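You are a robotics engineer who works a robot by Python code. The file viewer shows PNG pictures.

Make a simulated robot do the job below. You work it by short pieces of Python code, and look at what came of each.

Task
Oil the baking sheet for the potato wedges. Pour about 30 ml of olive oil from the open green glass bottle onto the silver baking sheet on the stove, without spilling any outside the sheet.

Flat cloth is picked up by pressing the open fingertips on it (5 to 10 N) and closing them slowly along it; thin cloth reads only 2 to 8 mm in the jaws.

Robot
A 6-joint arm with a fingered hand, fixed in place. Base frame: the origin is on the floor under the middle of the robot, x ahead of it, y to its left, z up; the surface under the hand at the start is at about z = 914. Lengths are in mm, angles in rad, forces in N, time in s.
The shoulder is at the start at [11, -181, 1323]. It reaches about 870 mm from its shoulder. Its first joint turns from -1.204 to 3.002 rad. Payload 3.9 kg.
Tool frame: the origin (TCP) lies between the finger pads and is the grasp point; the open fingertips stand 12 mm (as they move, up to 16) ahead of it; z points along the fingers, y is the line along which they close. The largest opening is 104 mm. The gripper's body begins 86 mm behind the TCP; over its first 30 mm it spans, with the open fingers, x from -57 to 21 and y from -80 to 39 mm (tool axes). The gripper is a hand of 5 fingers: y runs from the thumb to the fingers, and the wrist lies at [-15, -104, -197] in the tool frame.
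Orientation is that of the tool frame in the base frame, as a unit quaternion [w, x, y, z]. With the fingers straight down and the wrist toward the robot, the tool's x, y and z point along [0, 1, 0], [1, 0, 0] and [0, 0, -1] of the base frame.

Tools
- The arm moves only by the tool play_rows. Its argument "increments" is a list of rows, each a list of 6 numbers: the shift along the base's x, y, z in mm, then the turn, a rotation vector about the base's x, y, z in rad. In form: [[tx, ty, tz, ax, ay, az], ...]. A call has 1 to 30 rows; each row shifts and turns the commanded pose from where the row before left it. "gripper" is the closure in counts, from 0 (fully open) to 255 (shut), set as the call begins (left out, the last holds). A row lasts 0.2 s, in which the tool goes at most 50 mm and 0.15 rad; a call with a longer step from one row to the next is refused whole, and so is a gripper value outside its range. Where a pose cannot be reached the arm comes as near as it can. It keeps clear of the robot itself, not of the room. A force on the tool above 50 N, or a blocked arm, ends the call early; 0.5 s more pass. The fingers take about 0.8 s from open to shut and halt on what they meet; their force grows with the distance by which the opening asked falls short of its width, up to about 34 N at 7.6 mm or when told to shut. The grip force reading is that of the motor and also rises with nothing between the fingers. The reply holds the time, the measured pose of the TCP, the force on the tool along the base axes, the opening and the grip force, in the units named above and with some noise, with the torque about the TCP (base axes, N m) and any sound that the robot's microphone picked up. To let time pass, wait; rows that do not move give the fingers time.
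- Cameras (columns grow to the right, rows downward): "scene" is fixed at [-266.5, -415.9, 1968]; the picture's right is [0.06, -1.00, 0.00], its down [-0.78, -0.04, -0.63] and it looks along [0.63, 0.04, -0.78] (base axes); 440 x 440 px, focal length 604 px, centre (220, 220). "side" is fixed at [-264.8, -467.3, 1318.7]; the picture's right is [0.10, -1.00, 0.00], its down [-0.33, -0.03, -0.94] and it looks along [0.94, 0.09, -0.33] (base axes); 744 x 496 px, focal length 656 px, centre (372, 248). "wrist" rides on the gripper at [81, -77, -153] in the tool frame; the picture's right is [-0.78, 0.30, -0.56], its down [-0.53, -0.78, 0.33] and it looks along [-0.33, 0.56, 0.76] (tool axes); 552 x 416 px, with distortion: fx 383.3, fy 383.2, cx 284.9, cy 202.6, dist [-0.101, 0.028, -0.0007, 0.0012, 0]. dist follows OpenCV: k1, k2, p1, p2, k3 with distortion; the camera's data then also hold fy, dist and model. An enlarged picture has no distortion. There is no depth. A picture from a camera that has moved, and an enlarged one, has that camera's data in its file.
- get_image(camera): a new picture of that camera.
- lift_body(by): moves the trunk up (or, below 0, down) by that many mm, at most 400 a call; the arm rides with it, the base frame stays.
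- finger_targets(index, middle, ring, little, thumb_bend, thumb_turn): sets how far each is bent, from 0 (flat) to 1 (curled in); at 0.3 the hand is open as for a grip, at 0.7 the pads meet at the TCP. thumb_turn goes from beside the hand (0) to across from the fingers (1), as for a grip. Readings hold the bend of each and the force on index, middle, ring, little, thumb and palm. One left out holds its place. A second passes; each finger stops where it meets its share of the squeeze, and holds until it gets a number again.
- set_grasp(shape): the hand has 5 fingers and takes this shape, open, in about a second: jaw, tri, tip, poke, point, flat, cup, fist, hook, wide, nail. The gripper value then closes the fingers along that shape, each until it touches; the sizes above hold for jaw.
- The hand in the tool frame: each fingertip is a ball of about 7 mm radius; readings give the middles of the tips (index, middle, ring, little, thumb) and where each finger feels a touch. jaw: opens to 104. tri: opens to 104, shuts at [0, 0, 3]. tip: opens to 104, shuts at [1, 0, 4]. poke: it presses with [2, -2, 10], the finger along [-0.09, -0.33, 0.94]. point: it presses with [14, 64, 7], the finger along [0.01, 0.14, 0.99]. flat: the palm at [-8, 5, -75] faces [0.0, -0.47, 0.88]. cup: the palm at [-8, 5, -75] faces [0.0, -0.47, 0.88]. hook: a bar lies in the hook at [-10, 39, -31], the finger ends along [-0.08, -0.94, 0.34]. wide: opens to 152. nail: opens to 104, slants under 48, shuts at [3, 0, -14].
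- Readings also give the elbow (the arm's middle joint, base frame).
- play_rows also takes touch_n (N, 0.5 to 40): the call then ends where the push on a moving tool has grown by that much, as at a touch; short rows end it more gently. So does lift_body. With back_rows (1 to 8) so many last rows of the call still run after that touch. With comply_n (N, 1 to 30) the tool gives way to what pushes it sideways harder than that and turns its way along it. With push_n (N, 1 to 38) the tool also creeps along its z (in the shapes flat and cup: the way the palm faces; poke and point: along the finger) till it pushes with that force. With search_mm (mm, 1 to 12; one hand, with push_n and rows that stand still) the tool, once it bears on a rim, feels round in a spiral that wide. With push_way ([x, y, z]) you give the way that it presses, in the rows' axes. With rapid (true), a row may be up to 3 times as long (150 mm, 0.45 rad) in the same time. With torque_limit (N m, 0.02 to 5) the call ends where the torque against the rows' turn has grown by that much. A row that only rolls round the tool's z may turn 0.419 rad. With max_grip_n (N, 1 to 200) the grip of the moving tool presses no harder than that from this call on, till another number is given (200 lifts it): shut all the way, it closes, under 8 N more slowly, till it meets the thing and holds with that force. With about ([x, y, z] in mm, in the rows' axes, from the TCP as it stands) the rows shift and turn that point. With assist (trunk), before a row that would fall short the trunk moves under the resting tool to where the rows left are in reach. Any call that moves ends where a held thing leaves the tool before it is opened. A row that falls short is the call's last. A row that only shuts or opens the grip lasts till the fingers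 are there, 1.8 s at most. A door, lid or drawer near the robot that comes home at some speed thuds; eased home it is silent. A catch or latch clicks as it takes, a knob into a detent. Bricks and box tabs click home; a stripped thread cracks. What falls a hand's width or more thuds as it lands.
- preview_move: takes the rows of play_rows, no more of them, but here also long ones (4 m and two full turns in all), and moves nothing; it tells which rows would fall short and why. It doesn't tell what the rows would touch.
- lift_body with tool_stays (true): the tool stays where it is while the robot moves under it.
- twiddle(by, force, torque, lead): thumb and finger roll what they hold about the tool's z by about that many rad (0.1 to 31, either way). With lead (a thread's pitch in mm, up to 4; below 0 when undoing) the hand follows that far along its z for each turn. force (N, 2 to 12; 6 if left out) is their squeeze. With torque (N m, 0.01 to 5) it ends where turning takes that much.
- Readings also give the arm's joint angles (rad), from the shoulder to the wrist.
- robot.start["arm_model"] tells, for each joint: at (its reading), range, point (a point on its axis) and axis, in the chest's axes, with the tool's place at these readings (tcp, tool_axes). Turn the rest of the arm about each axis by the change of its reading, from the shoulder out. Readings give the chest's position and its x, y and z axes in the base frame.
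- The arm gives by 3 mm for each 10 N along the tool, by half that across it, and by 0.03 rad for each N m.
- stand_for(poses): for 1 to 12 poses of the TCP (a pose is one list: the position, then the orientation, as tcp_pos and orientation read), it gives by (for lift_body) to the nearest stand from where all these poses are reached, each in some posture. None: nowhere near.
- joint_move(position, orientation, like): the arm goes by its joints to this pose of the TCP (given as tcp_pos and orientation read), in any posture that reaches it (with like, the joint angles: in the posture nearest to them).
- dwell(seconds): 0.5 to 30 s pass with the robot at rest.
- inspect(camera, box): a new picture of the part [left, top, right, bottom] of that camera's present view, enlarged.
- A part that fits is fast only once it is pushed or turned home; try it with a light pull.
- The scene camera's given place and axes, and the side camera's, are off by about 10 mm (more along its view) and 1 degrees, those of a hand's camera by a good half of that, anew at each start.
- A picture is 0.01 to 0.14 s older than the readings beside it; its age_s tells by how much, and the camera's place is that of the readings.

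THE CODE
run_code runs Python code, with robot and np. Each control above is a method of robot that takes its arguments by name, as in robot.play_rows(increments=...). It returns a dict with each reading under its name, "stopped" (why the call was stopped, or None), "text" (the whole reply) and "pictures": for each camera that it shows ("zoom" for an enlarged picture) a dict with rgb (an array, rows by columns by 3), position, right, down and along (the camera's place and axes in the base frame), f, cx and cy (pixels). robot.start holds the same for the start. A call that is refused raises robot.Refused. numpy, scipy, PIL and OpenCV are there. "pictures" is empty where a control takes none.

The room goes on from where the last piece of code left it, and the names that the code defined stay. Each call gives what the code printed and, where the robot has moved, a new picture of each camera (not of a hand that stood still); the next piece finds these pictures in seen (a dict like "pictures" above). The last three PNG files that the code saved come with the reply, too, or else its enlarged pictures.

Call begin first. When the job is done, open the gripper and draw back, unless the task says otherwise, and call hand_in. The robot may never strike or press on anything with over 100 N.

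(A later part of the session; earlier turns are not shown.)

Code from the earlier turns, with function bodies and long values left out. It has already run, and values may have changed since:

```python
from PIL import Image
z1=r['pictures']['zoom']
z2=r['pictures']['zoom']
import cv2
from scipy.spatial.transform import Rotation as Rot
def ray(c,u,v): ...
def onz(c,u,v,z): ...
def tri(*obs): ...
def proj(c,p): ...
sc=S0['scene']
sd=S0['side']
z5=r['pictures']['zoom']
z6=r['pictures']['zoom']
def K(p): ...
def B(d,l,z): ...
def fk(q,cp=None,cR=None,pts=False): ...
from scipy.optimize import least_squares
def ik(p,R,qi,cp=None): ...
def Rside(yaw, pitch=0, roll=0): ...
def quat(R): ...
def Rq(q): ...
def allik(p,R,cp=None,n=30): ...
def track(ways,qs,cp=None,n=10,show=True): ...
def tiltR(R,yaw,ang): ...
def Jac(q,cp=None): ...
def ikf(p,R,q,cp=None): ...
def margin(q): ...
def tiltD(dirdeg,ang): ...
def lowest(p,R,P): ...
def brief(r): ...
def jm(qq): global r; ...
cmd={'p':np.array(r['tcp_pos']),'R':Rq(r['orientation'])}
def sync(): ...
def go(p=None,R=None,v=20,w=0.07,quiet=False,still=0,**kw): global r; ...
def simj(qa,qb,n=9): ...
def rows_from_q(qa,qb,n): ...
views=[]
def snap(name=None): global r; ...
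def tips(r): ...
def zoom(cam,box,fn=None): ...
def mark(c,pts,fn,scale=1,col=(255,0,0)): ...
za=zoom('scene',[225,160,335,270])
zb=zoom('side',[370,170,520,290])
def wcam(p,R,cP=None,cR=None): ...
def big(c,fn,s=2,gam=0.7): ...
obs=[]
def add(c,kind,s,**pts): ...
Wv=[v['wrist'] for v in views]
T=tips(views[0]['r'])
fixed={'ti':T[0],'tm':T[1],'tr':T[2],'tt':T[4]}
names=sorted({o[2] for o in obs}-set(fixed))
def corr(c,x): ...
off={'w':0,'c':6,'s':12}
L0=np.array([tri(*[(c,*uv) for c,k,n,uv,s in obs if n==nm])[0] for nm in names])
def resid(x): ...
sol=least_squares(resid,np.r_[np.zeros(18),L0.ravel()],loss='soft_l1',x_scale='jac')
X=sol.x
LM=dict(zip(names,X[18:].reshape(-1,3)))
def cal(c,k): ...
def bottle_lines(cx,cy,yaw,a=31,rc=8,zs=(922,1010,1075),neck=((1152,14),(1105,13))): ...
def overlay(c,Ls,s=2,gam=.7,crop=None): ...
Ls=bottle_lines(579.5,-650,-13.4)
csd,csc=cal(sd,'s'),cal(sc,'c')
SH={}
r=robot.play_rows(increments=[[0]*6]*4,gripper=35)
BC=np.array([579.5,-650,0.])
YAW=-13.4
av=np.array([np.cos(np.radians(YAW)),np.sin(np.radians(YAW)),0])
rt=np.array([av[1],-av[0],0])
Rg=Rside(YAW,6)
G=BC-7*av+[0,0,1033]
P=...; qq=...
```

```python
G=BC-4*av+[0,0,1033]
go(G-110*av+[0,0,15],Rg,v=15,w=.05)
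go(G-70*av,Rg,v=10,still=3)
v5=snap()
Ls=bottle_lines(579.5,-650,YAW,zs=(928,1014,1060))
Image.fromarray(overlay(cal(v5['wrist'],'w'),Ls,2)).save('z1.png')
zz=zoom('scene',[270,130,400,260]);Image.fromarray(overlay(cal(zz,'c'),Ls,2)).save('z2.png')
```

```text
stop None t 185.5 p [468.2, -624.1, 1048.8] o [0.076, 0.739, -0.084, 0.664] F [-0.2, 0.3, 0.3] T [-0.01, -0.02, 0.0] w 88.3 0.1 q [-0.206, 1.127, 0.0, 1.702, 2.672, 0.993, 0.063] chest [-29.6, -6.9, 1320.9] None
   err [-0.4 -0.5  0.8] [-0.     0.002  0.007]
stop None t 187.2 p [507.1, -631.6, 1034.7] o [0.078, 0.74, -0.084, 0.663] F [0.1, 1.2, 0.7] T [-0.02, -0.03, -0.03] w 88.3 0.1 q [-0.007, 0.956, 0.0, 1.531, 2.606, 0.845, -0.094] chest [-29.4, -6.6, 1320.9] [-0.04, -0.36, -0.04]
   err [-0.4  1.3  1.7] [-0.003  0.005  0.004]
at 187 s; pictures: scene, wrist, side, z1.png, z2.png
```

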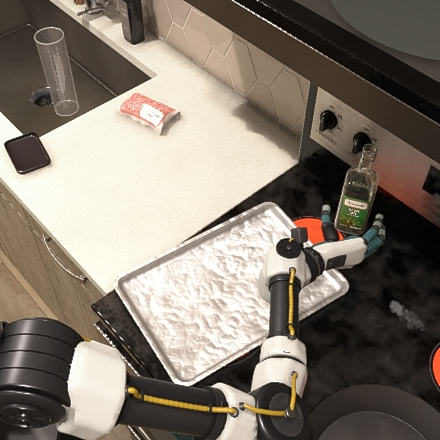

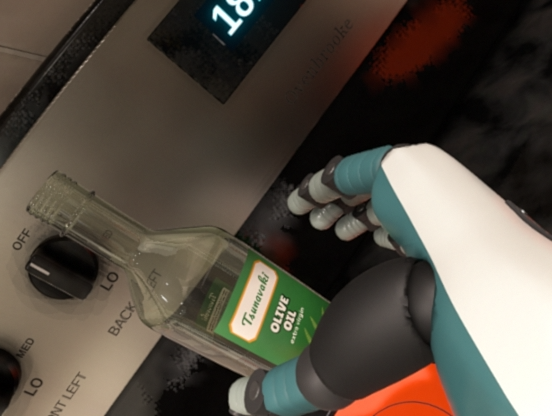

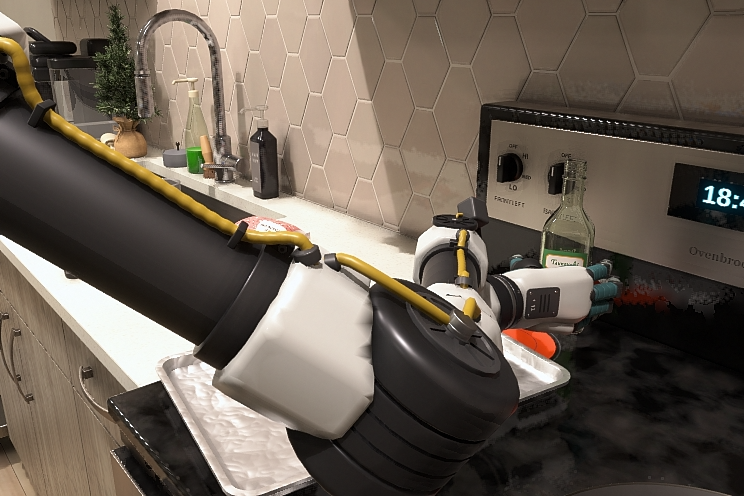

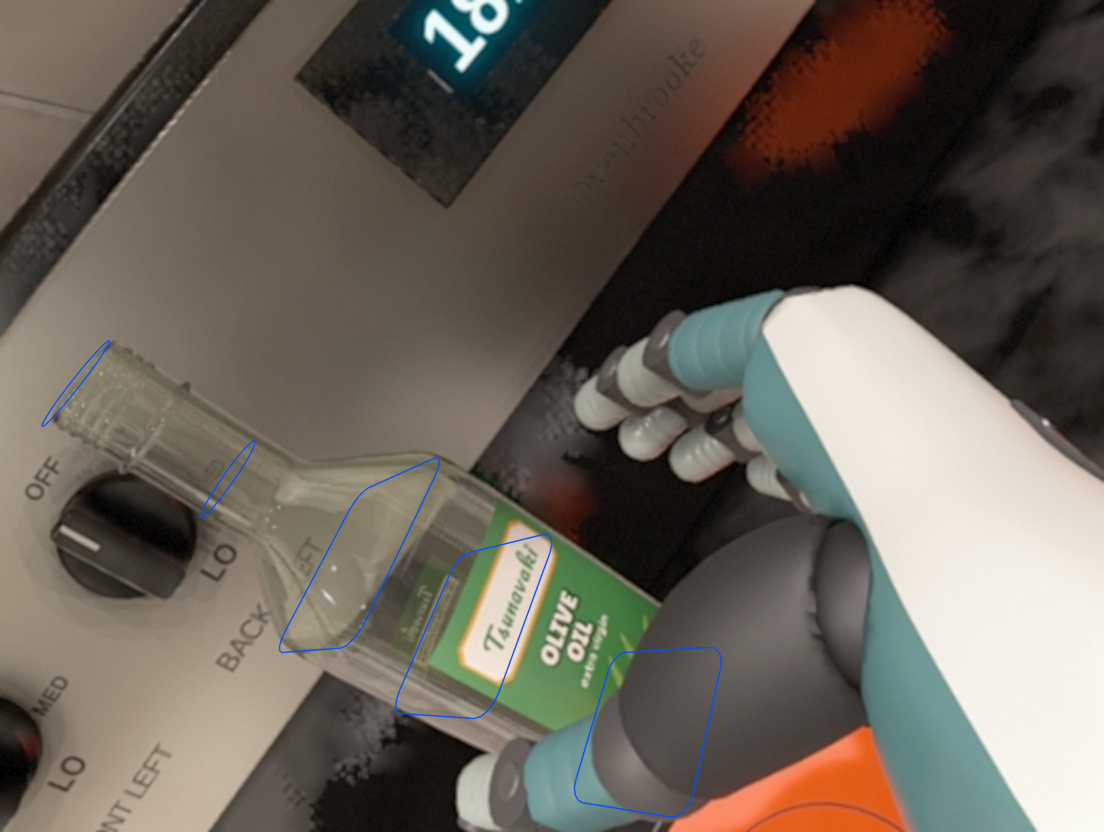

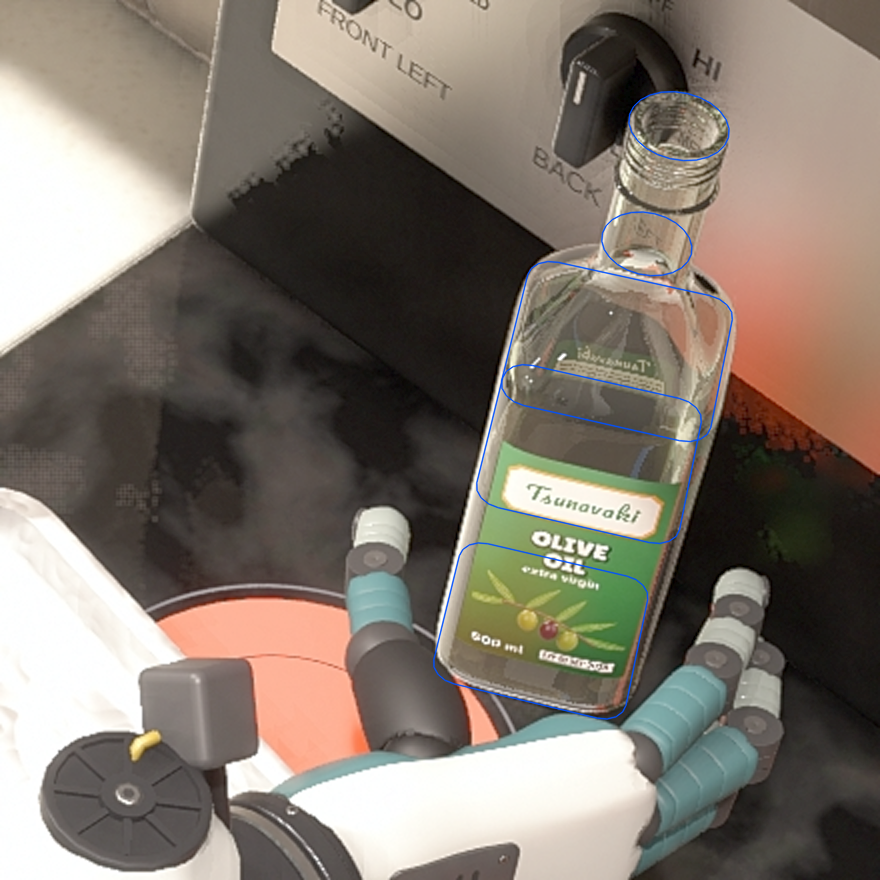

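```python
G=BC-4*av+1.5*rt+[0,0,1032]
ok=go(G-25*av,Rg,v=5,touch_n=4)
if ok: ok=go(G,Rg,v=3,touch_n=4)
r=robot.dwell(seconds=1.5);print(r['text'])
v6=snap()
zz=zoom('scene',[290,125,410,245]);Image.fromarray(overlay(cal(zz,'c'),Ls,2)).save('z2.png')
Image.fromarray(overlay(cal(v6['wrist'],'w'),Ls,2)).save('z1.png')
```

```text
stop None t 189.7 p [550.8, -645.0, 1031.6] o [0.078, 0.74, -0.084, 0.663] F [-0.5, -0.4, 0.3] T [-0.02, 0.03, 0.03] w 88.3 0.0 q [0.197, 0.843, 0.0, 1.335, 2.557, 0.712, -0.216] chest [-28.6, -5.5, 1321.7] None
   err [-0.1 -0.3 -0.4] [-0.003  0.005  0.004]
stop None t 191.9 p [575.8, -649.7, 1034.9] o [0.078, 0.74, -0.084, 0.663] F [0.5, -0.5, 0.4] T [-0.01, -0.03, 0.0] w 88.3 0.1 q [0.311, 0.789, 0.0, 1.218, 2.519, 0.646, -0.265] chest [-28.5, -5.5, 1321.8] None
   err [0.5 0.8 2.9] [-0.003  0.005  0.004]
time_s: 193.4
tcp_pos: [575.6, -649.5, 1034.7]
orientation: [0.078, 0.74, -0.084, 0.663]
ft_force: [-0.6, 0.0, -0.9]
mean force: [0.11, 0.09, -0.15]
ft_torque: [0.01, 0.01, 0.0]
grip_width: 88.3
grasp_force: 0.0
shape: jaw
bend: [0.36, 0.36, 0.36, 0.36, 0.37, 0.98]
finger forces: [0.1, 0.0, 0.1, 0.1, 0.0, 0.1]
fingertips: [[5.6, 52.0, 3.9], [-12.0, 52.8, 3.7], [-27.1, 52.0, 0.3], [-43.4, 50.9, -15.4], [0.2, -52.9, 2.9]]
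joint angles: [0.311, 0.789, 0.0, 1.22, 2.519, 0.646, -0.265]
elbow: [109.4, -415.7, 1107.6]
trunk travel left (down, up): [-425.0, 32.0]
chest position: [-28.6, -5.5, 1321.8]
chest axes: [[1.0, 0.0, -0.0042], [0.0, 1.0, 0.0041], [0.0042, -0.0041, 1.0]]
at 193 s; pictures: scene, wrist, side, z2.png, z1.png
```

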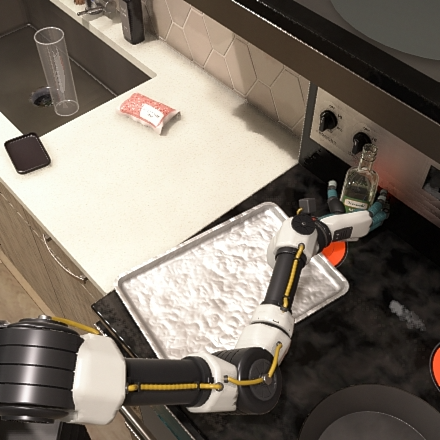

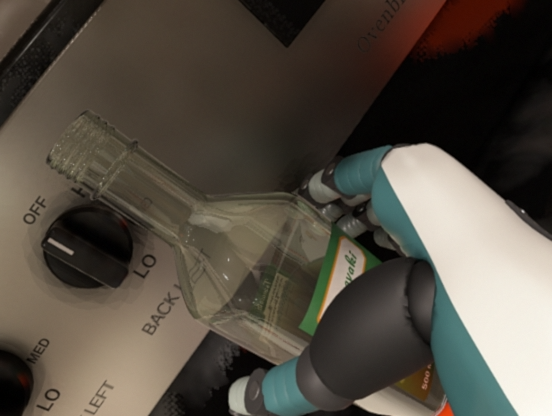

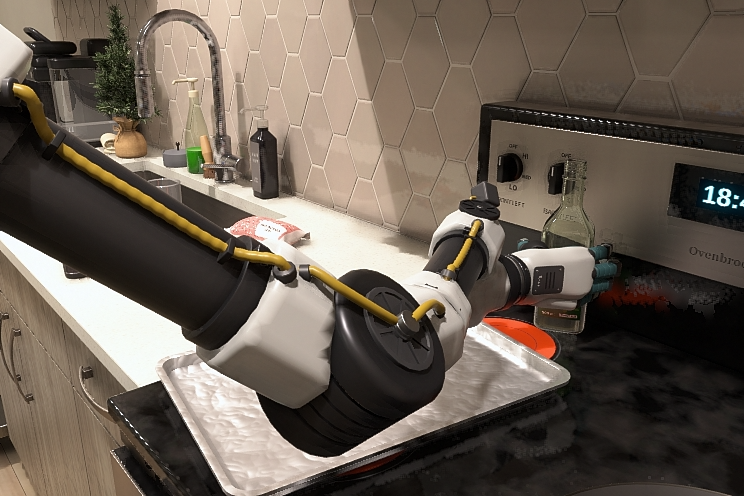

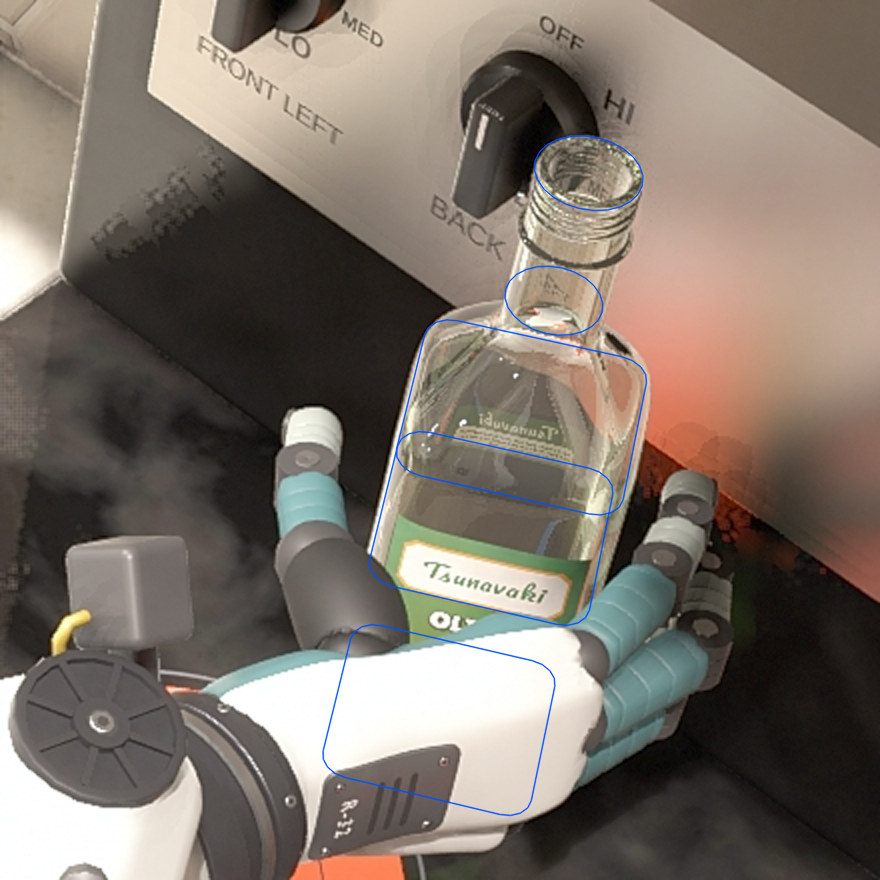

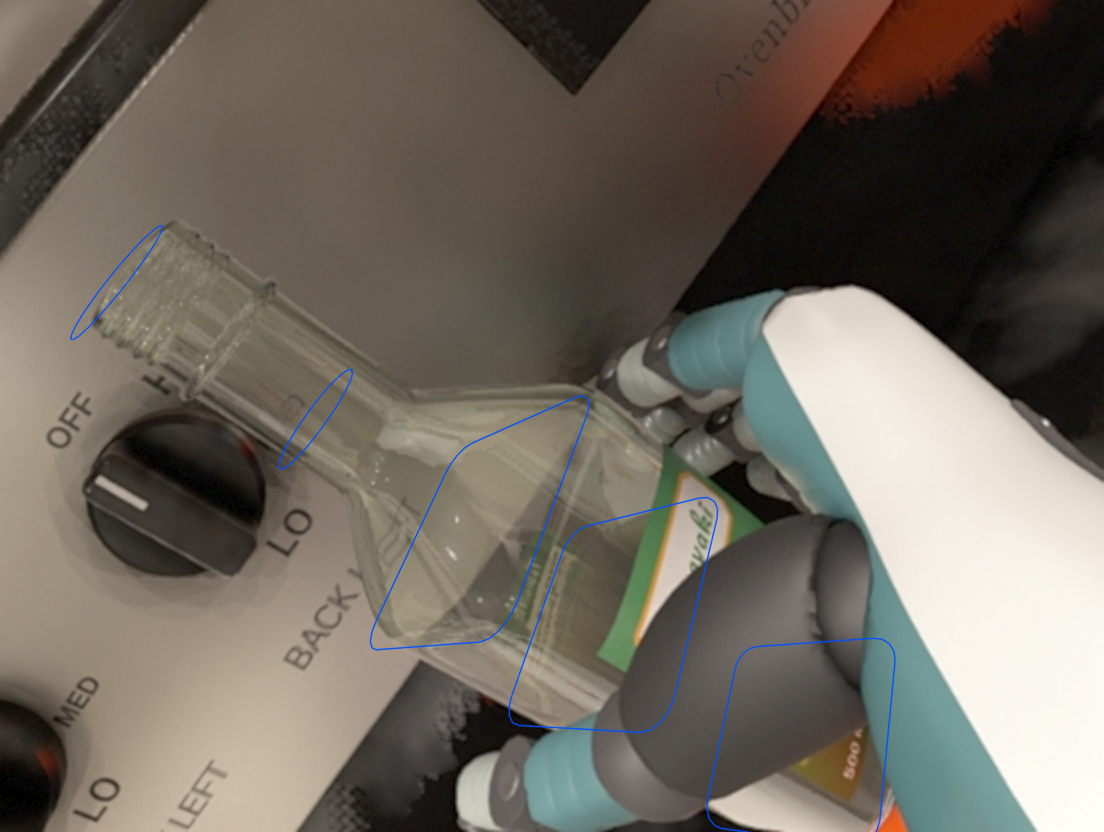

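```python
G=G+1.5*rt+[0,0,-2]
go(G,Rg,still=2)
def fs(r): print(r['grip_width'],r['grasp_force'],r['finger forces'],r['fingertips'],r['ft_force'],r['ft_torque'],r.get('mean force'))
for g in (65,80,90):
    r=robot.play_rows(increments=[[0]*6]*4,gripper=g);fs(r)
r=robot.play_rows(increments=[[0]*6]*10,gripper=255,max_grip_n=7);fs(r)
print(r['text'])
zz=zoom('scene',[290,125,410,245]);Image.fromarray(overlay(cal(zz,'c'),Ls,2)).save('z2.png')
```

```text
stop None t 194.1 p [574.1, -651.2, 1030.4] o [0.078, 0.74, -0.084, 0.663] F [-0.2, 0.6, -0.3] T [-0.02, 0.0, 0.0] w 88.3 0.0 q [0.312, 0.785, 0.0, 1.21, 2.51, 0.639, -0.258] chest [-28.5, -5.5, 1321.8] [-0.04, 0.08, -0.47]
   err [-0.8  0.8  0.4] [-0.003  0.005  0.004]
77.7 0.0 [0.0, 0.1, 0.1, 0.0, 0.0, 0.0] [[6.8, 45.9, 3.6], [-10.5, 46.0, 4.0], [-26.3, 47.4, -0.1], [-43.0, 46.1, -13.4], [-0.3, -46.0, 3.0]] [0.5, 0.4, 0.5] [-0.03, -0.01, -0.02] [-0.21, 0.25, 0.22]
70.7 0.0 [0.1, 0.1, 0.1, 0.1, 0.0, 0.0] [[6.0, 43.2, 3.8], [-11.1, 43.1, 4.6], [-26.5, 44.0, 0.3], [-43.1, 44.5, -13.6], [0.3, -44.3, 3.2]] [-0.5, 0.0, 0.3] [0.01, 0.03, 0.0] [-0.06, 0.17, -0.13]
67.2 0.1 [0.6, 0.3, 0.1, 0.1, 0.0, 0.0] [[5.8, 40.6, 4.3], [-11.3, 40.7, 3.9], [-27.3, 40.7, -0.1], [-43.1, 43.8, -12.8], [0.3, -41.4, 3.6]] [-0.1, -1.3, -0.2] [-0.01, -0.04, 0.0] [-0.08, -0.36, -0.02]
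61.0 7.4 [3.0, 1.9, 1.0, 1.3, 6.9, 0.0] [[6.4, 38.0, 3.9], [-10.9, 39.6, 4.0], [-27.3, 37.8, 1.0], [-42.8, 35.8, -12.5], [-0.3, -38.7, 3.3]] [0.3, -0.8, -0.7] [-0.04, -0.02, 0.02] [-0.02, -0.55, -0.15]
time_s: 200.2
tcp_pos: [574.2, -651.1, 1030.3]
orientation: [0.078, 0.74, -0.084, 0.663]
ft_force: [0.3, -0.8, -0.7]
mean force: [-0.02, -0.55, -0.15]
ft_torque: [-0.04, -0.02, 0.02]
grip_width: 61.0
grasp_force: 7.4
shape: jaw
bend: [0.46, 0.46, 0.46, 0.5, 0.47, 1.0]
finger forces: [3.0, 1.9, 1.0, 1.3, 6.9, 0.0]
fingertips: [[6.4, 38.0, 3.9], [-10.9, 39.6, 4.0], [-27.3, 37.8, 1.0], [-42.8, 35.8, -12.5], [-0.3, -38.7, 3.3]]
touch: [[6.0, 34.0, 4.3], [-10.5, 33.4, 3.5], [-27.3, 32.2, 0.9], [-42.9, 32.4, -12.8], [0.3, -32.7, 3.5]]
joint angles: [0.312, 0.785, 0.0, 1.21, 2.508, 0.639, -0.258]
elbow: [113.1, -416.5, 1109.4]
joints allow a turn about the tool's z of: [0.175, -0.698]
trunk travel left (down, up): [-425.0, 32.0]
chest position: [-28.5, -5.6, 1321.8]
chest axes: [[1.0, 0.0, -0.0043], [0.0, 1.0, 0.0041], [0.0043, -0.0041, 1.0]]
at 200 s; pictures: scene, wrist, side, z2.png
```

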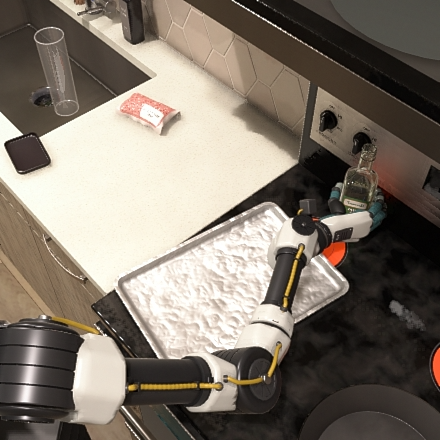

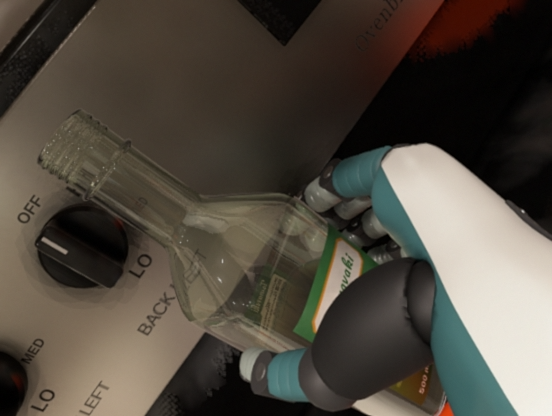

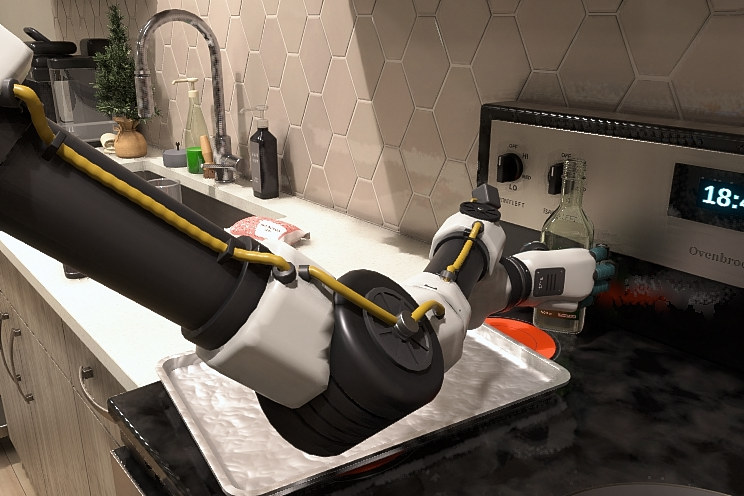

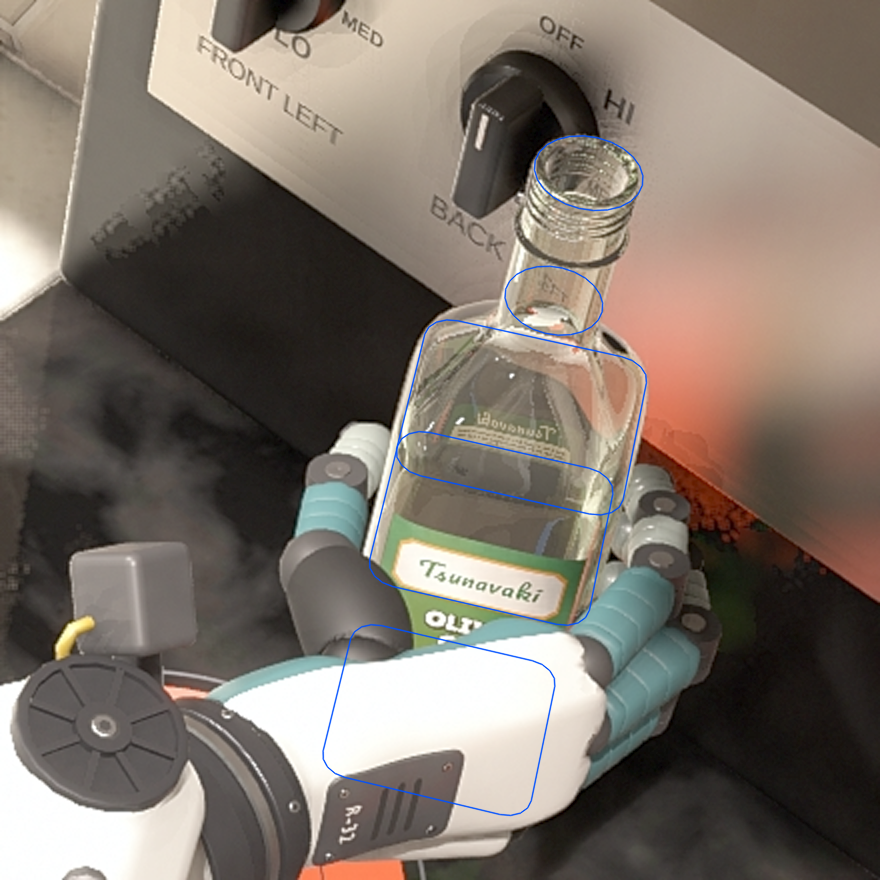

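```python
r=robot.play_rows(increments=[[0]*6]*8,gripper=255,max_grip_n=16);fs(r)
r=robot.play_rows(increments=[[0]*6]*8,gripper=255,max_grip_n=200);fs(r)
Ggrasp=G.copy();print(r['tcp_pos'])
go(G+[0,0,8]+B(-3,0,0),Rg,v=2,still=6);fs(r)
print(r['text'])
zz=zoom('scene',[290,125,410,245]);Image.fromarray(overlay(cal(zz,'c'),Ls,2)).save('z2.png')
```

```text
58.0 16.0 [8.1, 4.6, 2.4, 1.2, 15.9, 0.0] [[6.4, 38.0, 3.9], [-12.0, 38.9, 3.9], [-28.1, 37.7, 0.1], [-42.1, 36.7, -11.4], [-0.4, -36.3, 2.3]] [0.8, -1.1, 0.2] [-0.17, 0.04, 0.01] [0.42, -0.37, 0.18]
50.9 34.1 [17.3, 9.8, 4.3, 1.7, 32.8, 0.1] [[6.1, 37.0, 4.2], [-12.0, 38.9, 3.9], [-27.3, 36.6, 0.0], [-42.8, 35.9, -12.1], [-0.4, -36.3, 2.3]] [-0.7, 0.0, 0.1] [-0.15, 0.07, 0.04] [0.12, -0.39, 0.34]
[574.1, -651.1, 1030.5]
stop None t 206.4 p [571.8, -650.4, 1037.6] o [0.078, 0.74, -0.085, 0.662] F [-0.2, 0.9, -5.7] T [0.01, 0.02, 0.0] w 49.9 34.0 q [0.293, 0.806, 0.0, 1.25, 2.546, 0.663, -0.274] chest [-28.0, -6.6, 1322.2] [0.07, -0.03, -5.44]
   err [-1.  -0.5 -0.4] [-0.001  0.007  0.003]
49.9 34.0 [17.8, 10.0, 4.6, 2.4, 34.6, 0.0] [[5.8, 35.6, 4.5], [-12.0, 38.9, 3.9], [-28.4, 36.6, 0.5], [-42.8, 35.9, -12.1], [-0.4, -36.3, 2.3]] [-0.2, 0.9, -5.7] [0.01, 0.02, 0.0] [0.07, -0.03, -5.44]
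time_s: 206.4
tcp_pos: [571.8, -650.4, 1037.6]
orientation: [0.078, 0.74, -0.085, 0.662]
ft_force: [-0.2, 0.9, -5.7]
mean force: [0.07, -0.03, -5.44]
ft_torque: [0.01, 0.02, 0.0]
grip_width: 49.9
grasp_force: 34.0
shape: jaw
bend: [0.47, 0.47, 0.47, 0.5, 0.55, 1.0]
finger forces: [17.8, 10.0, 4.6, 2.4, 34.6, 0.0]
fingertips: [[5.8, 35.6, 4.5], [-12.0, 38.9, 3.9], [-28.4, 36.6, 0.5], [-42.8, 35.9, -12.1], [-0.4, -36.3, 2.3]]
touch: [[4.8, 33.7, 4.2], [-12.3, 33.1, 4.3], [-26.8, 32.6, 0.3], [-42.7, 31.6, -12.3], [-0.2, -32.0, 2.6]]
joint angles: [0.293, 0.806, 0.0, 1.25, 2.546, 0.663, -0.274]
elbow: [103.2, -421.0, 1109.5]
joints allow a turn about the tool's z of: [0.175, -1.047]
trunk travel left (down, up): [-425.0, 32.0]
chest position: [-28.0, -6.6, 1322.2]
chest axes: [[1.0, 0.0, -0.0049], [0.0, 1.0, 0.0048], [0.0049, -0.0048, 1.0]]
at 206 s; pictures: scene, wrist, side, z2.png
```

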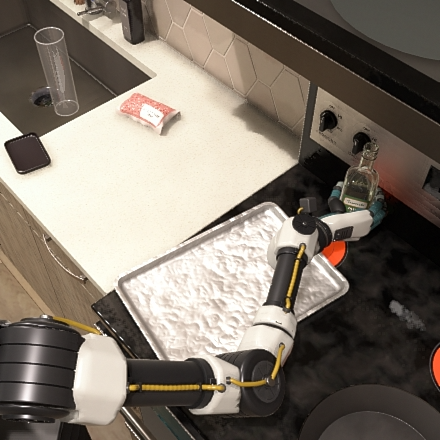

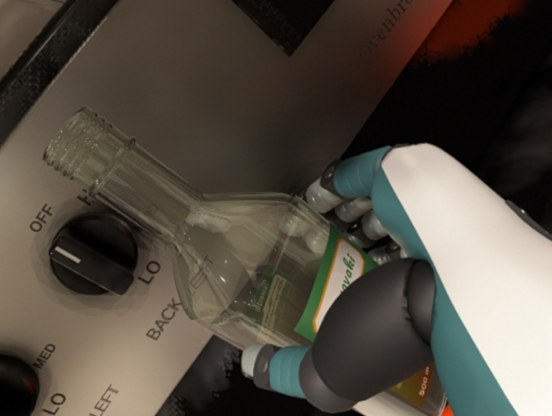

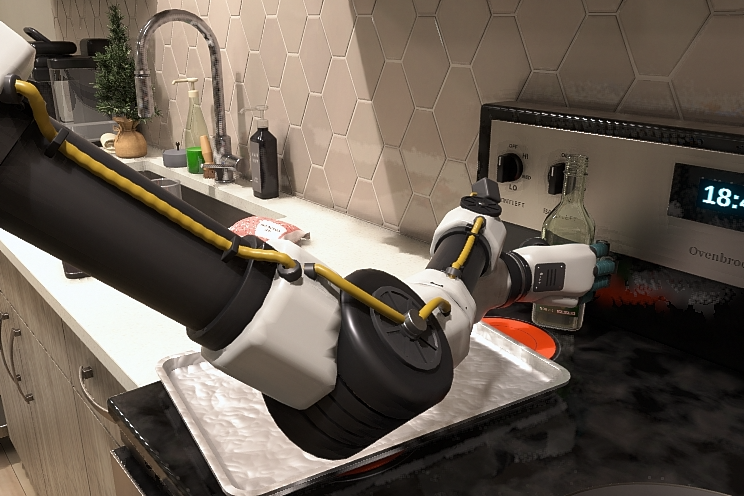

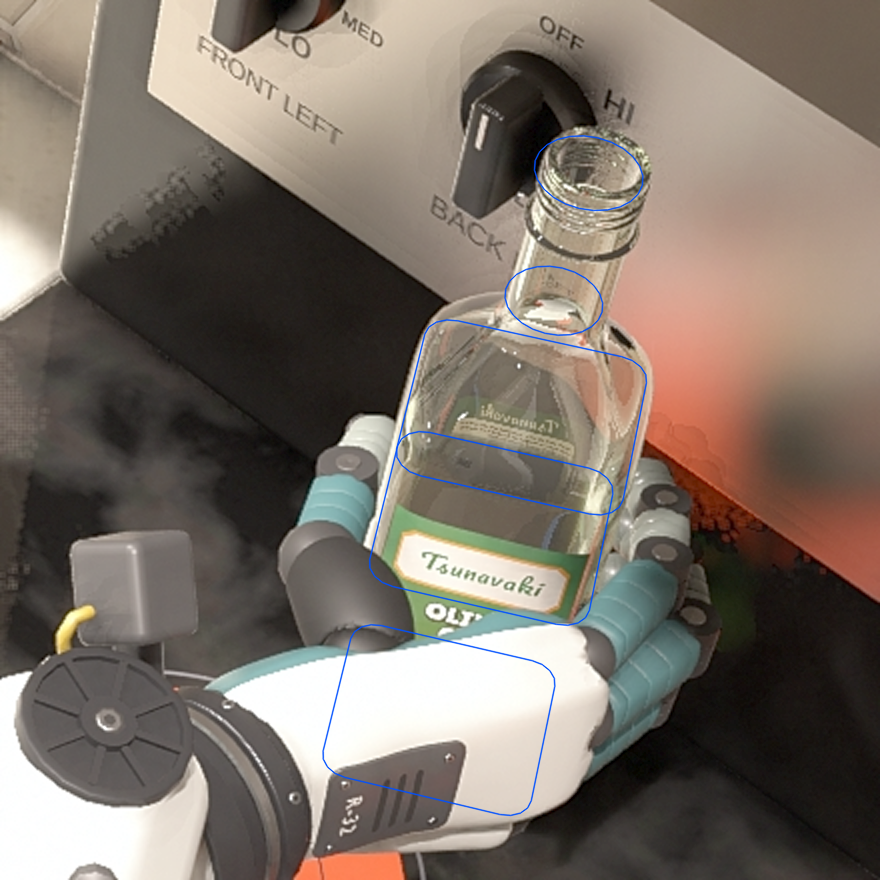

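```python
# bottle in the tool frame
Rgm=Rq(views[-1]['r']['orientation']);pg=np.array([574.2,-651.1,1030.3])
bax=Rgm.T@np.array([0,0,1.]);mouthT=Rgm.T@(np.array([579.5,-651,1151.5])-pg);baseT=mouthT-224*bax;print(bax,mouthT,baseT)
go(G+B(-45,0,25),Rg,v=6,touch_n=5)
go(G+B(-70,-20,55),Rside(-20,6),v=8,still=2);fs(r)
SC=np.mean(list(SH.values()),0);e1=(SH['BL']+SH['BR']-SH['FL']-SH['FR']);e1[2]=0;e1/=np.linalg.norm(e1);e2=np.array([e1[1],-e1[0],0]);print(e1,e2)
def onsheet(p): return np.array([(p-SC)@e1,(p-SC)@e2,p[2]])
hs=[([x,y,z],rr) for x in(8,-12,-28,-45) for (y,z,rr) in((58,-30,11),(52,-8,10),(28,-65,16),(-15,-100,22))]+[([-15,-71,-153],38),([81,-80,-160],32),([0,-50,-30],14)]
def clear(p,R,q):
    pp,RR,J,P=Jac(q,np.array(r['chest position']));a5=J[3:,3];a6=J[3:,4]
    fe=P[4]+a5*((P[5]-P[4])@a5)
    d={'hand':min((p+R@np.array(h,float))[2]-rr for h,rr in hs),'wrist':P[5][2]-50,'fend':fe[2]-50,'fore':P[4][2]-55,'elb':P[3][2]-70,
       'bot':min((p+R@(baseT+bax*t+np.array([0,sy*32,sz*32])))[2] for t in(0,132) for sy in(-1,1) for sz in(-1,1))}
    return {k:round(v) for k,v in d.items()},P
def pourpose(yaw,rel,ang,M):
    R=tiltD(yaw+rel,ang)@Rside(yaw,6);return np.array(M,float)-R@mouthT,R
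qn=np.array(r['joint angles'])
for yaw in (-45,-30,-15,0):
  for rel in (-127,-115,-105):
    M=SC+20*e1+35*e2;M[2]=1045
    p85,R85=pourpose(yaw,rel,85,M);q=qn.copy();mm=9;ms=9;me=0
    path=[(cmd['p']+(np.r_[p85[:2],1090]-cmd['p'])*s,Rside(-20+(yaw+20)*s,6)) for s in np.linspace(0,1,6)[1:]]+[(np.r_[p85[:2],1090+(p85[2]-1090)*min(1,a/80)],tiltD(yaw+rel,a)@Rside(yaw,6)) for a in range(10,91,10)]
    for p,R in path:
        q,e,sv,P=ikf(p,R,q);mm=min(mm,margin(q));ms=min(ms,sv);me=max(me,e)
    c,P=clear(p,R,q)
    print(yaw,rel,'m %.2f sv %.2f'%(mm,ms),q.round(2),c,'base',onsheet(p+R@baseT).round(),'elbK',K(P[3]).round(),K(P[4]).round(),'wr',onsheet(P[5]).round())
```

```text
[ 0.994  0.004 -0.109] [121.042  -0.813  -8.1  ] [-101.622   -1.721   16.309]
stop None t 208.8 p [542.7, -620.4, 1056.2] o [0.078, 0.74, -0.085, 0.663] F [1.2, -0.6, -6.4] T [0.01, 0.0, -0.03] w 49.3 34.9 q [0.127, 0.895, 0.0, 1.499, 2.642, 0.84, -0.251] chest [-28.4, -6.4, 1322.2] None
   err [-0.4 -0.2  1.2] [-0.002  0.005  0.003]
stop None t 210.6 p [539.3, -587.9, 1086.7] o [0.113, 0.732, -0.128, 0.659] F [0.7, 0.2, -5.1] T [0.01, 0.04, 0.0] w 49.3 34.0 q [0.157, 0.845, 0.0, 1.66, 2.634, 1.093, -0.347] chest [-28.3, -6.2, 1322.2] [-0.05, 0.27, -5.16]
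   err [-0.3  0.5  1.7] [ 0.003 -0.     0.006]
49.3 34.0 [18.0, 9.6, 4.5, 4.0, 36.2, 0.1] [[6.0, 37.4, 4.5], [-12.1, 37.1, 3.9], [-28.4, 36.6, 0.5], [-42.8, 35.9, -12.1], [-1.0, -37.1, 2.4]] [0.7, 0.2, -5.1] [0.01, 0.04, 0.0] [-0.05, 0.27, -5.16]
[ 0.599 -0.801  0.   ] [-0.801 -0.599  0.   ]
-45 -127 m 0.34 sv 0.39 [0.31 0.05 0.   1.49 1.68 1.35 1.27] {'hand': 951, 'wrist': 946, 'fend': 1006, 'fore': 954, 'elb': 947, 'bot': 990} base [ 128. -161. 1036.] elbK [ 240.   47. 1017.] [ 313.  -23. 1009.] wr [-119. -170.  996.]
-45 -115 m 0.35 sv 0.42 [0.15 0.09 0.   1.83 2.04 1.29 1.02] {'hand': 954, 'wrist': 993, 'fend': 1046, 'fore': 958, 'elb': 932, 'bot': 993} base [  85. -179. 1036.] elbK [ 214.   89. 1002.] [ 286.   18. 1013.] wr [-162. -137. 1043.]
-45 -105 m 0.34 sv 0.42 [0.07 0.19 0.   2.04 2.39 1.36 0.85] {'hand': 957, 'wrist': 1033, 'fend': 1077, 'fore': 969, 'elb': 931, 'bot': 996} base [  47. -187. 1036.] elbK [ 218.  133. 1001.] [ 286.   61. 1024.] wr [-185. -102. 1083.]
-30 -127 m 0.30 sv 0.37 [0.1  0.04 0.   1.76 1.76 1.12 1.19] {'hand': 951, 'wrist': 946, 'fend': 1004, 'fore': 941, 'elb': 927, 'bot': 990} base [  73. -182. 1036.] elbK [192.  90. 997.] [264.  19. 996.] wr [-168. -126.  996.]
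-30 -115 m 0.30 sv 0.38 [-0.04  0.15  0.    2.04  2.23  1.12  0.92] {'hand': 954, 'wrist': 993, 'fend': 1043, 'fore': 953, 'elb': 925, 'bot': 993} base [  28. -188. 1036.] elbK [185. 148. 995.] [ 254.   75. 1008.] wr [-201.  -83. 1043.]
-30 -105 m 0.23 sv 0.37 [-0.11  0.34  0.    2.2   2.63  1.24  0.81] {'hand': 957, 'wrist': 1033, 'fend': 1075, 'fore': 975, 'elb': 940, 'bot': 996} base [ -11. -186. 1036.] elbK [ 212.  206. 1010.] [ 274.  129. 1030.] wr [-214.  -43. 1083.]
-15 -127 m 0.24 sv 0.33 [-0.09  0.1   0.    1.97  1.92  0.9   1.12] {'hand': 951, 'wrist': 946, 'fend': 1003, 'fore': 937, 'elb': 922, 'bot': 990} base [  16. -188. 1036.] elbK [159. 149. 992.] [230.  76. 992.] wr [-204.  -71.  996.]
-15 -115 m 0.18 sv 0.32 [-0.22  0.32  0.    2.19  2.46  0.98  0.9 ] {'hand': 954, 'wrist': 993, 'fend': 1042, 'fore': 963, 'elb': 940, 'bot': 993} base [ -30. -183. 1036.] elbK [ 182.  227. 1010.] [ 247.  149. 1018.] wr [-225.  -21. 1043.]
-15 -105 m 0.01 sv 0.30 [-0.29  0.61  0.    2.31  2.86  1.1   0.9 ] {'hand': 957, 'wrist': 1033, 'fend': 1079, 'fore': 1008, 'elb': 985, 'bot': 996} base [ -67. -171. 1036.] elbK [ 238.  294. 1055.] [ 289.  207. 1063.] wr [-227.   21. 1083.]
0 -127 m 0.12 sv 0.30 [-0.28  0.24  0.    2.12  2.11  0.73  1.12] {'hand': 951, 'wrist': 946, 'fend': 1003, 'fore': 947, 'elb': 936, 'bot': 990} base [ -42. -179. 1036.] elbK [ 151.  223. 1006.] [ 219.  148. 1002.] wr [-225.   -9.  996.]
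0 -115 m 0.05 sv 0.29 [-0.4   0.59  0.    2.29  2.62  0.84  1.03] {'hand': 954, 'wrist': 993, 'fend': 1046, 'fore': 999, 'elb': 989, 'bot': 993} base [ -85. -162. 1036.] elbK [ 211.  313. 1059.] [ 265.  227. 1054.] wr [-232.   45. 1043.]
0 -105 m -0.05 sv 0.27 [-0.5   1.    0.    2.38  2.91  0.9   1.19] {'hand': 957, 'wrist': 1033, 'fend': 1086, 'fore': 1078, 'elb': 1082, 'bot': 996} base [-118. -141. 1036.] elbK [ 293.  364. 1152.] [ 327.  270. 1133.] wr [-224.   86. 1083.]
at 211 s; pictures: scene, wrist, side
```

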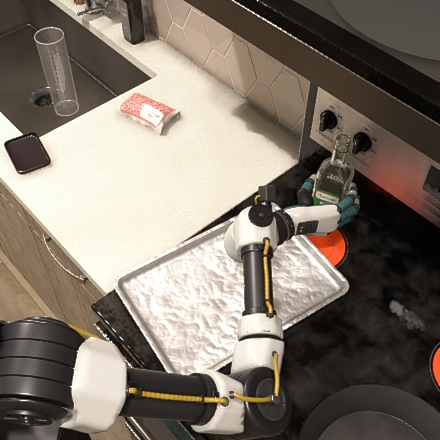

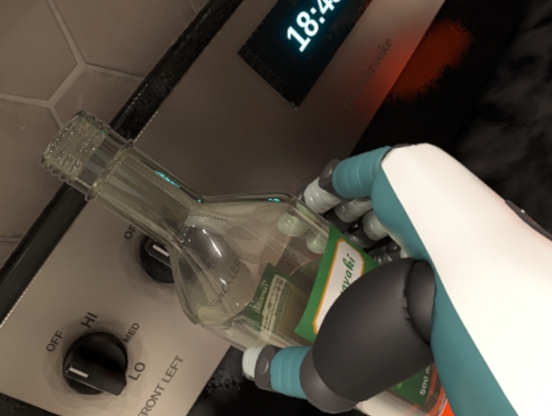

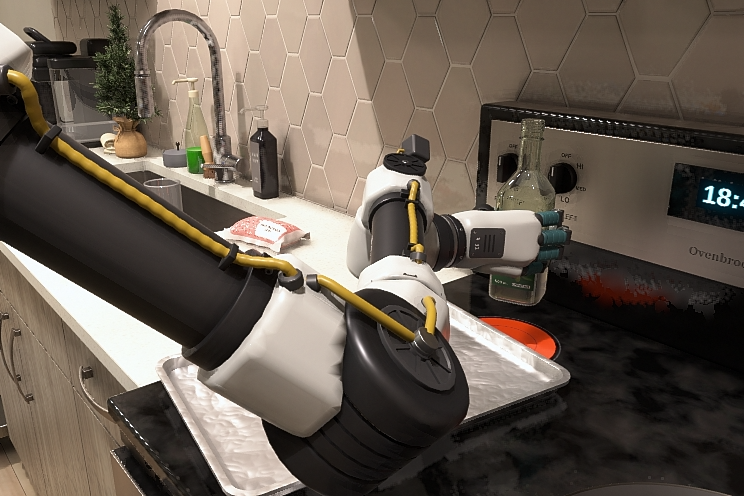

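```python
PY,PREL=-45,-108
M=SC+15*e1+30*e2;M[2]=1055
p85,R85=pourpose(PY,PREL,85,M);PU=np.r_[p85[:2],1095];print(p85,PU)
def tiltpose(a):
    R=tiltD(PY+PREL,a)@Rside(PY,6)
    if a>=70: return M-R@mouthT,R
    p70=M-tiltD(PY+PREL,70)@Rside(PY,6)@mouthT
    return PU+(p70-PU)*a/70,R
q=np.array(r['joint angles']);pa,Ra=cmd['p'],cmd['R']
for s in np.linspace(0,1,6)[1:]:
    p=pa+(PU-pa)*s;R=Rside(-20+(PY+20)*s,6);q,e,sv,P=ikf(p,R,q);c,P=clear(p,R,q);print(q.round(2),round(margin(q),2),c,K(P[3]).round(),K(P[4]).round())
for a in (20,40,60,70,80,90):
    p,R=tiltpose(a);q,e,sv,P=ikf(p,R,q);c,P=clear(p,R,q);print(a,q.round(2),round(margin(q),2),c,K(P[3]).round(),K(P[4]).round(),onsheet(p+R@mouthT).round())
```

```text
[ 478.587 -370.794 1042.25 ] [ 478.587 -370.794 1095.   ]
[ 0.16  0.72  0.    1.76  2.51  1.26 -0.41] 0.35 {'hand': 1031, 'wrist': 1043, 'fend': 1101, 'fore': 1035, 'elb': 1012, 'bot': 981} [ 341.  230. 1082.] [ 417.  164. 1090.]
[ 0.17  0.56  0.    1.86  2.35  1.39 -0.5 ] 0.51 {'hand': 1033, 'wrist': 1045, 'fend': 1101, 'fore': 1013, 'elb': 982, 'bot': 983} [ 317.  195. 1052.] [ 388.  125. 1068.]
[ 0.19  0.37  0.    1.93  2.14  1.47 -0.59] 0.54 {'hand': 1035, 'wrist': 1047, 'fend': 1100, 'fore': 994, 'elb': 955, 'bot': 985} [ 283.  149. 1025.] [ 351.   77. 1049.]
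[ 0.2   0.15  0.    1.96  1.91  1.49 -0.66] 0.52 {'hand': 1037, 'wrist': 1049, 'fend': 1100, 'fore': 982, 'elb': 938, 'bot': 987} [ 240.   95. 1008.] [ 308.   25. 1037.]
[ 0.22 -0.06  0.    1.95  1.66  1.48 -0.67] 0.34 {'hand': 1039, 'wrist': 1051, 'fend': 1102, 'fore': 981, 'elb': 937, 'bot': 989} [ 193.   40. 1007.] [ 262.  -29. 1036.]
20 [ 0.19 -0.02  0.    1.94  1.81  1.51 -0.32] 0.38 {'hand': 999, 'wrist': 1040, 'fend': 1090, 'fore': 975, 'elb': 934, 'bot': 965} [ 197.   54. 1004.] [ 267.  -15. 1030.] [  28.  -48. 1186.]
40 [0.16 0.02 0.   1.94 1.96 1.5  0.05] 0.42 {'hand': 962, 'wrist': 1027, 'fend': 1076, 'fore': 968, 'elb': 931, 'bot': 947} [ 200.   73. 1001.] [ 270.    3. 1023.] [  22.  -10. 1142.]
60 [0.11 0.07 0.   1.93 2.1  1.43 0.42] 0.47 {'hand': 935, 'wrist': 1010, 'fend': 1059, 'fore': 961, 'elb': 928, 'bot': 942} [201.  94. 998.] [ 271.   23. 1016.] [  17.   20. 1086.]
70 [0.09 0.09 0.   1.92 2.16 1.38 0.61] 0.49 {'hand': 924, 'wrist': 1000, 'fend': 1049, 'fore': 957, 'elb': 927, 'bot': 943} [200. 104. 997.] [ 271.   32. 1012.] [  15.   30. 1055.]
80 [0.1  0.1  0.   1.97 2.22 1.37 0.72] 0.51 {'hand': 949, 'wrist': 1021, 'fend': 1068, 'fore': 964, 'elb': 929, 'bot': 978} [207. 105. 999.] [ 276.   34. 1019.] [  15.   30. 1055.]
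90 [0.11 0.13 0.   2.03 2.28 1.36 0.83] 0.49 {'hand': 976, 'wrist': 1041, 'fend': 1086, 'fore': 972, 'elb': 930, 'bot': 1015} [ 215.  109. 1000.] [ 282.   39. 1027.] [  15.   30. 1055.]
at 211 s; pictures: none, as the robot has not moved
```

```python
def tiltpose(a):
    R=tiltD(PY+PREL,a)@Rside(PY,6)
    return np.r_[PU[:2],np.interp(a,[0,40,75,80,100],[1095,1080,1048,1043,1043])],R
q=np.array([0.22,-0.06,0,1.95,1.66,1.48,-0.67])
for a in (0,20,40,60,70,75,80,85,90):
    p,R=tiltpose(a);q,e,sv,P=ikf(p,R,q);c,P=clear(p,R,q);print(a,c,onsheet(p+R@mouthT).round())
go(PU,Rside(PY,6),v=12,w=.04,still=3);fs(r)
def weigh(n):
    global r
    r=robot.dwell(seconds=2);L=[]
    for i in range(n):
        r=robot.dwell(seconds=30);L.append(r['mean force'])
    L=np.array(L);print('Fz',L[:,2],'mean',L.mean(0).round(3),'t',r['time_s']);return L
W0=weigh(5)
```

```text
0 {'hand': 1039, 'wrist': 1051, 'fend': 1102, 'fore': 981, 'elb': 937, 'bot': 989} [  36.  -91. 1216.]
20 {'hand': 1015, 'wrist': 1056, 'fend': 1105, 'fore': 982, 'elb': 936, 'bot': 981} [  29.  -50. 1202.]
40 {'hand': 995, 'wrist': 1059, 'fend': 1106, 'fore': 981, 'elb': 934, 'bot': 980} [  23.  -14. 1174.]
60 {'hand': 973, 'wrist': 1048, 'fend': 1094, 'fore': 975, 'elb': 932, 'bot': 980} [  18.   14. 1124.]
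70 {'hand': 965, 'wrist': 1041, 'fend': 1087, 'fore': 972, 'elb': 930, 'bot': 984} [  16.   23. 1096.]
75 {'hand': 963, 'wrist': 1037, 'fend': 1083, 'fore': 970, 'elb': 930, 'bot': 987} [  16.   26. 1081.]
80 {'hand': 960, 'wrist': 1032, 'fend': 1078, 'fore': 968, 'elb': 929, 'bot': 989} [  15.   28. 1066.]
85 {'hand': 963, 'wrist': 1032, 'fend': 1078, 'fore': 968, 'elb': 929, 'bot': 998} [  15.   30. 1056.]
90 {'hand': 966, 'wrist': 1032, 'fend': 1077, 'fore': 968, 'elb': 929, 'bot': 1005} [  15.   31. 1045.]
stop None t 215.7 p [479.1, -369.1, 1095.8] o [0.254, 0.689, -0.282, 0.617] F [0.2, 0.7, -6.3] T [-0.02, 0.02, 0.0] w 49.1 34.3 q [0.215, -0.077, 0.0, 1.963, 1.649, 1.471, -0.686] chest [-27.0, -3.6, 1321.2] [0.08, 0.28, -5.33]
   err [0.5 1.7 0.8] [0.002 0.005 0.007]
49.1 34.3 [18.0, 9.6, 4.8, 2.8, 35.3, 0.0] [[5.1, 36.8, 4.6], [-10.9, 37.0, 4.0], [-28.4, 36.6, 0.5], [-42.8, 35.9, -12.1], [-1.0, -37.1, 2.4]] [0.2, 0.7, -6.3] [-0.02, 0.02, 0.0] [0.08, 0.28, -5.33]
Fz [-5.36 -5.4  -5.38 -5.42 -5.42] mean [-0.024  0.03  -5.396] t 367.7
at 368 s; pictures: scene, wrist, side
```

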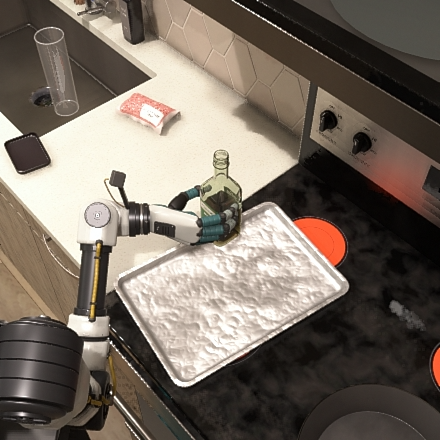

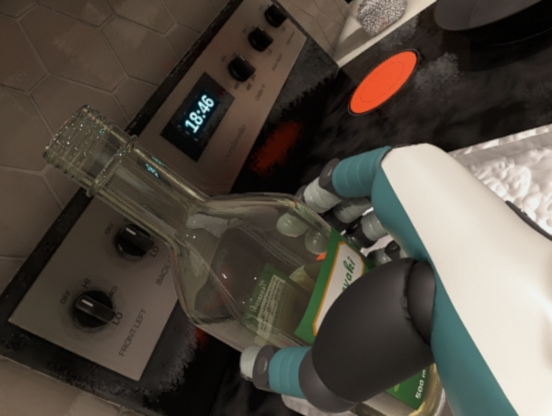

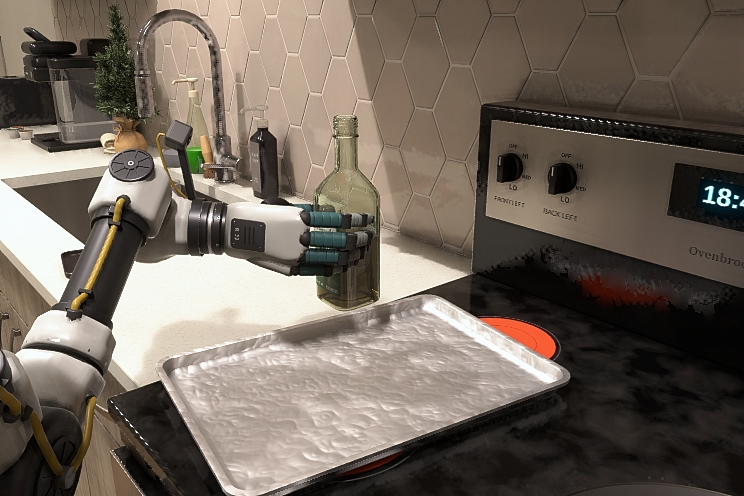

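```python
W0=np.vstack([W0,weigh(3)]);print(W0[:,2].mean())
lv0=zoom('side',[300,195,400,315],'z1.png');lv0c=zoom('scene',[180,145,280,255]);lv0w=robot.get_image(camera='wrist')['pictures']['wrist'];lv0r=r
def tilt(a,step=2.0,still=0,quiet=True):
    global r,cur
    n=max(1,int(np.ceil(abs(a-cur)/step)));rows=[];p0,R0_=cmd['p'],cmd['R']
    for x in np.linspace(cur,a,n+1)[1:]:
        p,R=tiltpose(x);rows.append(np.r_[p-p0,Rot.from_matrix(R@R0_.T).as_rotvec()].tolist());p0,R0_=p,R
    rows+=[[0]*6]*still
    while rows:
        r=robot.play_rows(increments=rows[:30]);rows=rows[30:]
        if r['stopped']: print('STOPPED',r['text']);sync();return False
    cmd['p'],cmd['R']=p0,R0_;cur=a
    return True
def meas_tilt(r): return np.degrees(np.arccos((Rq(r['orientation'])@bax)[2]))
cur=0
tilt(65,still=5);print(r['text'],meas_tilt(r))
zoom('side',[280,180,520,400],'z2.png');zoom('scene',[170,190,310,330],'z3.png')
```

```text
Fz [-5.39 -5.35 -5.38] mean [-0.017 -0.01  -5.373] t 459.7
-5.3875
time_s: 468.2
tcp_pos: [478.3, -368.2, 1056.9]
orientation: [-0.085, 0.349, -0.511, 0.781]
ft_force: [0.9, 0.1, -4.7]
mean force: [0.12, 0.04, -5.52]
ft_torque: [-0.02, 0.17, -0.01]
grip_width: 48.5
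grasp_force: 33.9
shape: jaw
bend: [0.47, 0.47, 0.48, 0.51, 0.55, 1.0]
finger forces: [19.2, 10.2, 4.4, 3.7, 32.5, 0.0]
fingertips: [[6.2, 37.3, 3.9], [-11.8, 37.7, 3.9], [-28.3, 36.4, 0.1], [-42.1, 35.3, -12.1], [0.9, -37.7, 3.0]]
touch: [[6.2, 32.9, 3.6], [-12.7, 32.6, 4.5], [-26.8, 32.1, 0.2], [-42.5, 30.4, -11.7], [-0.1, -33.7, 3.5]]
joint angles: [0.148, 0.058, 0.0, 2.009, 2.124, 1.461, 0.394]
elbow: [87.8, -202.4, 999.1]
joints allow a turn about the tool's z of: [2.094, -3.665]
trunk travel left (down, up): [-425.0, 32.0]
chest position: [-27.1, -3.8, 1321.2]
chest axes: [[1.0, 0.0, -0.0046], [0.0, 1.0, 0.0026], [0.0046, -0.0026, 1.0]] 64.75532808459175
at 468 s; pictures: scene, wrist, side, z1.png, z2.png, z3.png
```

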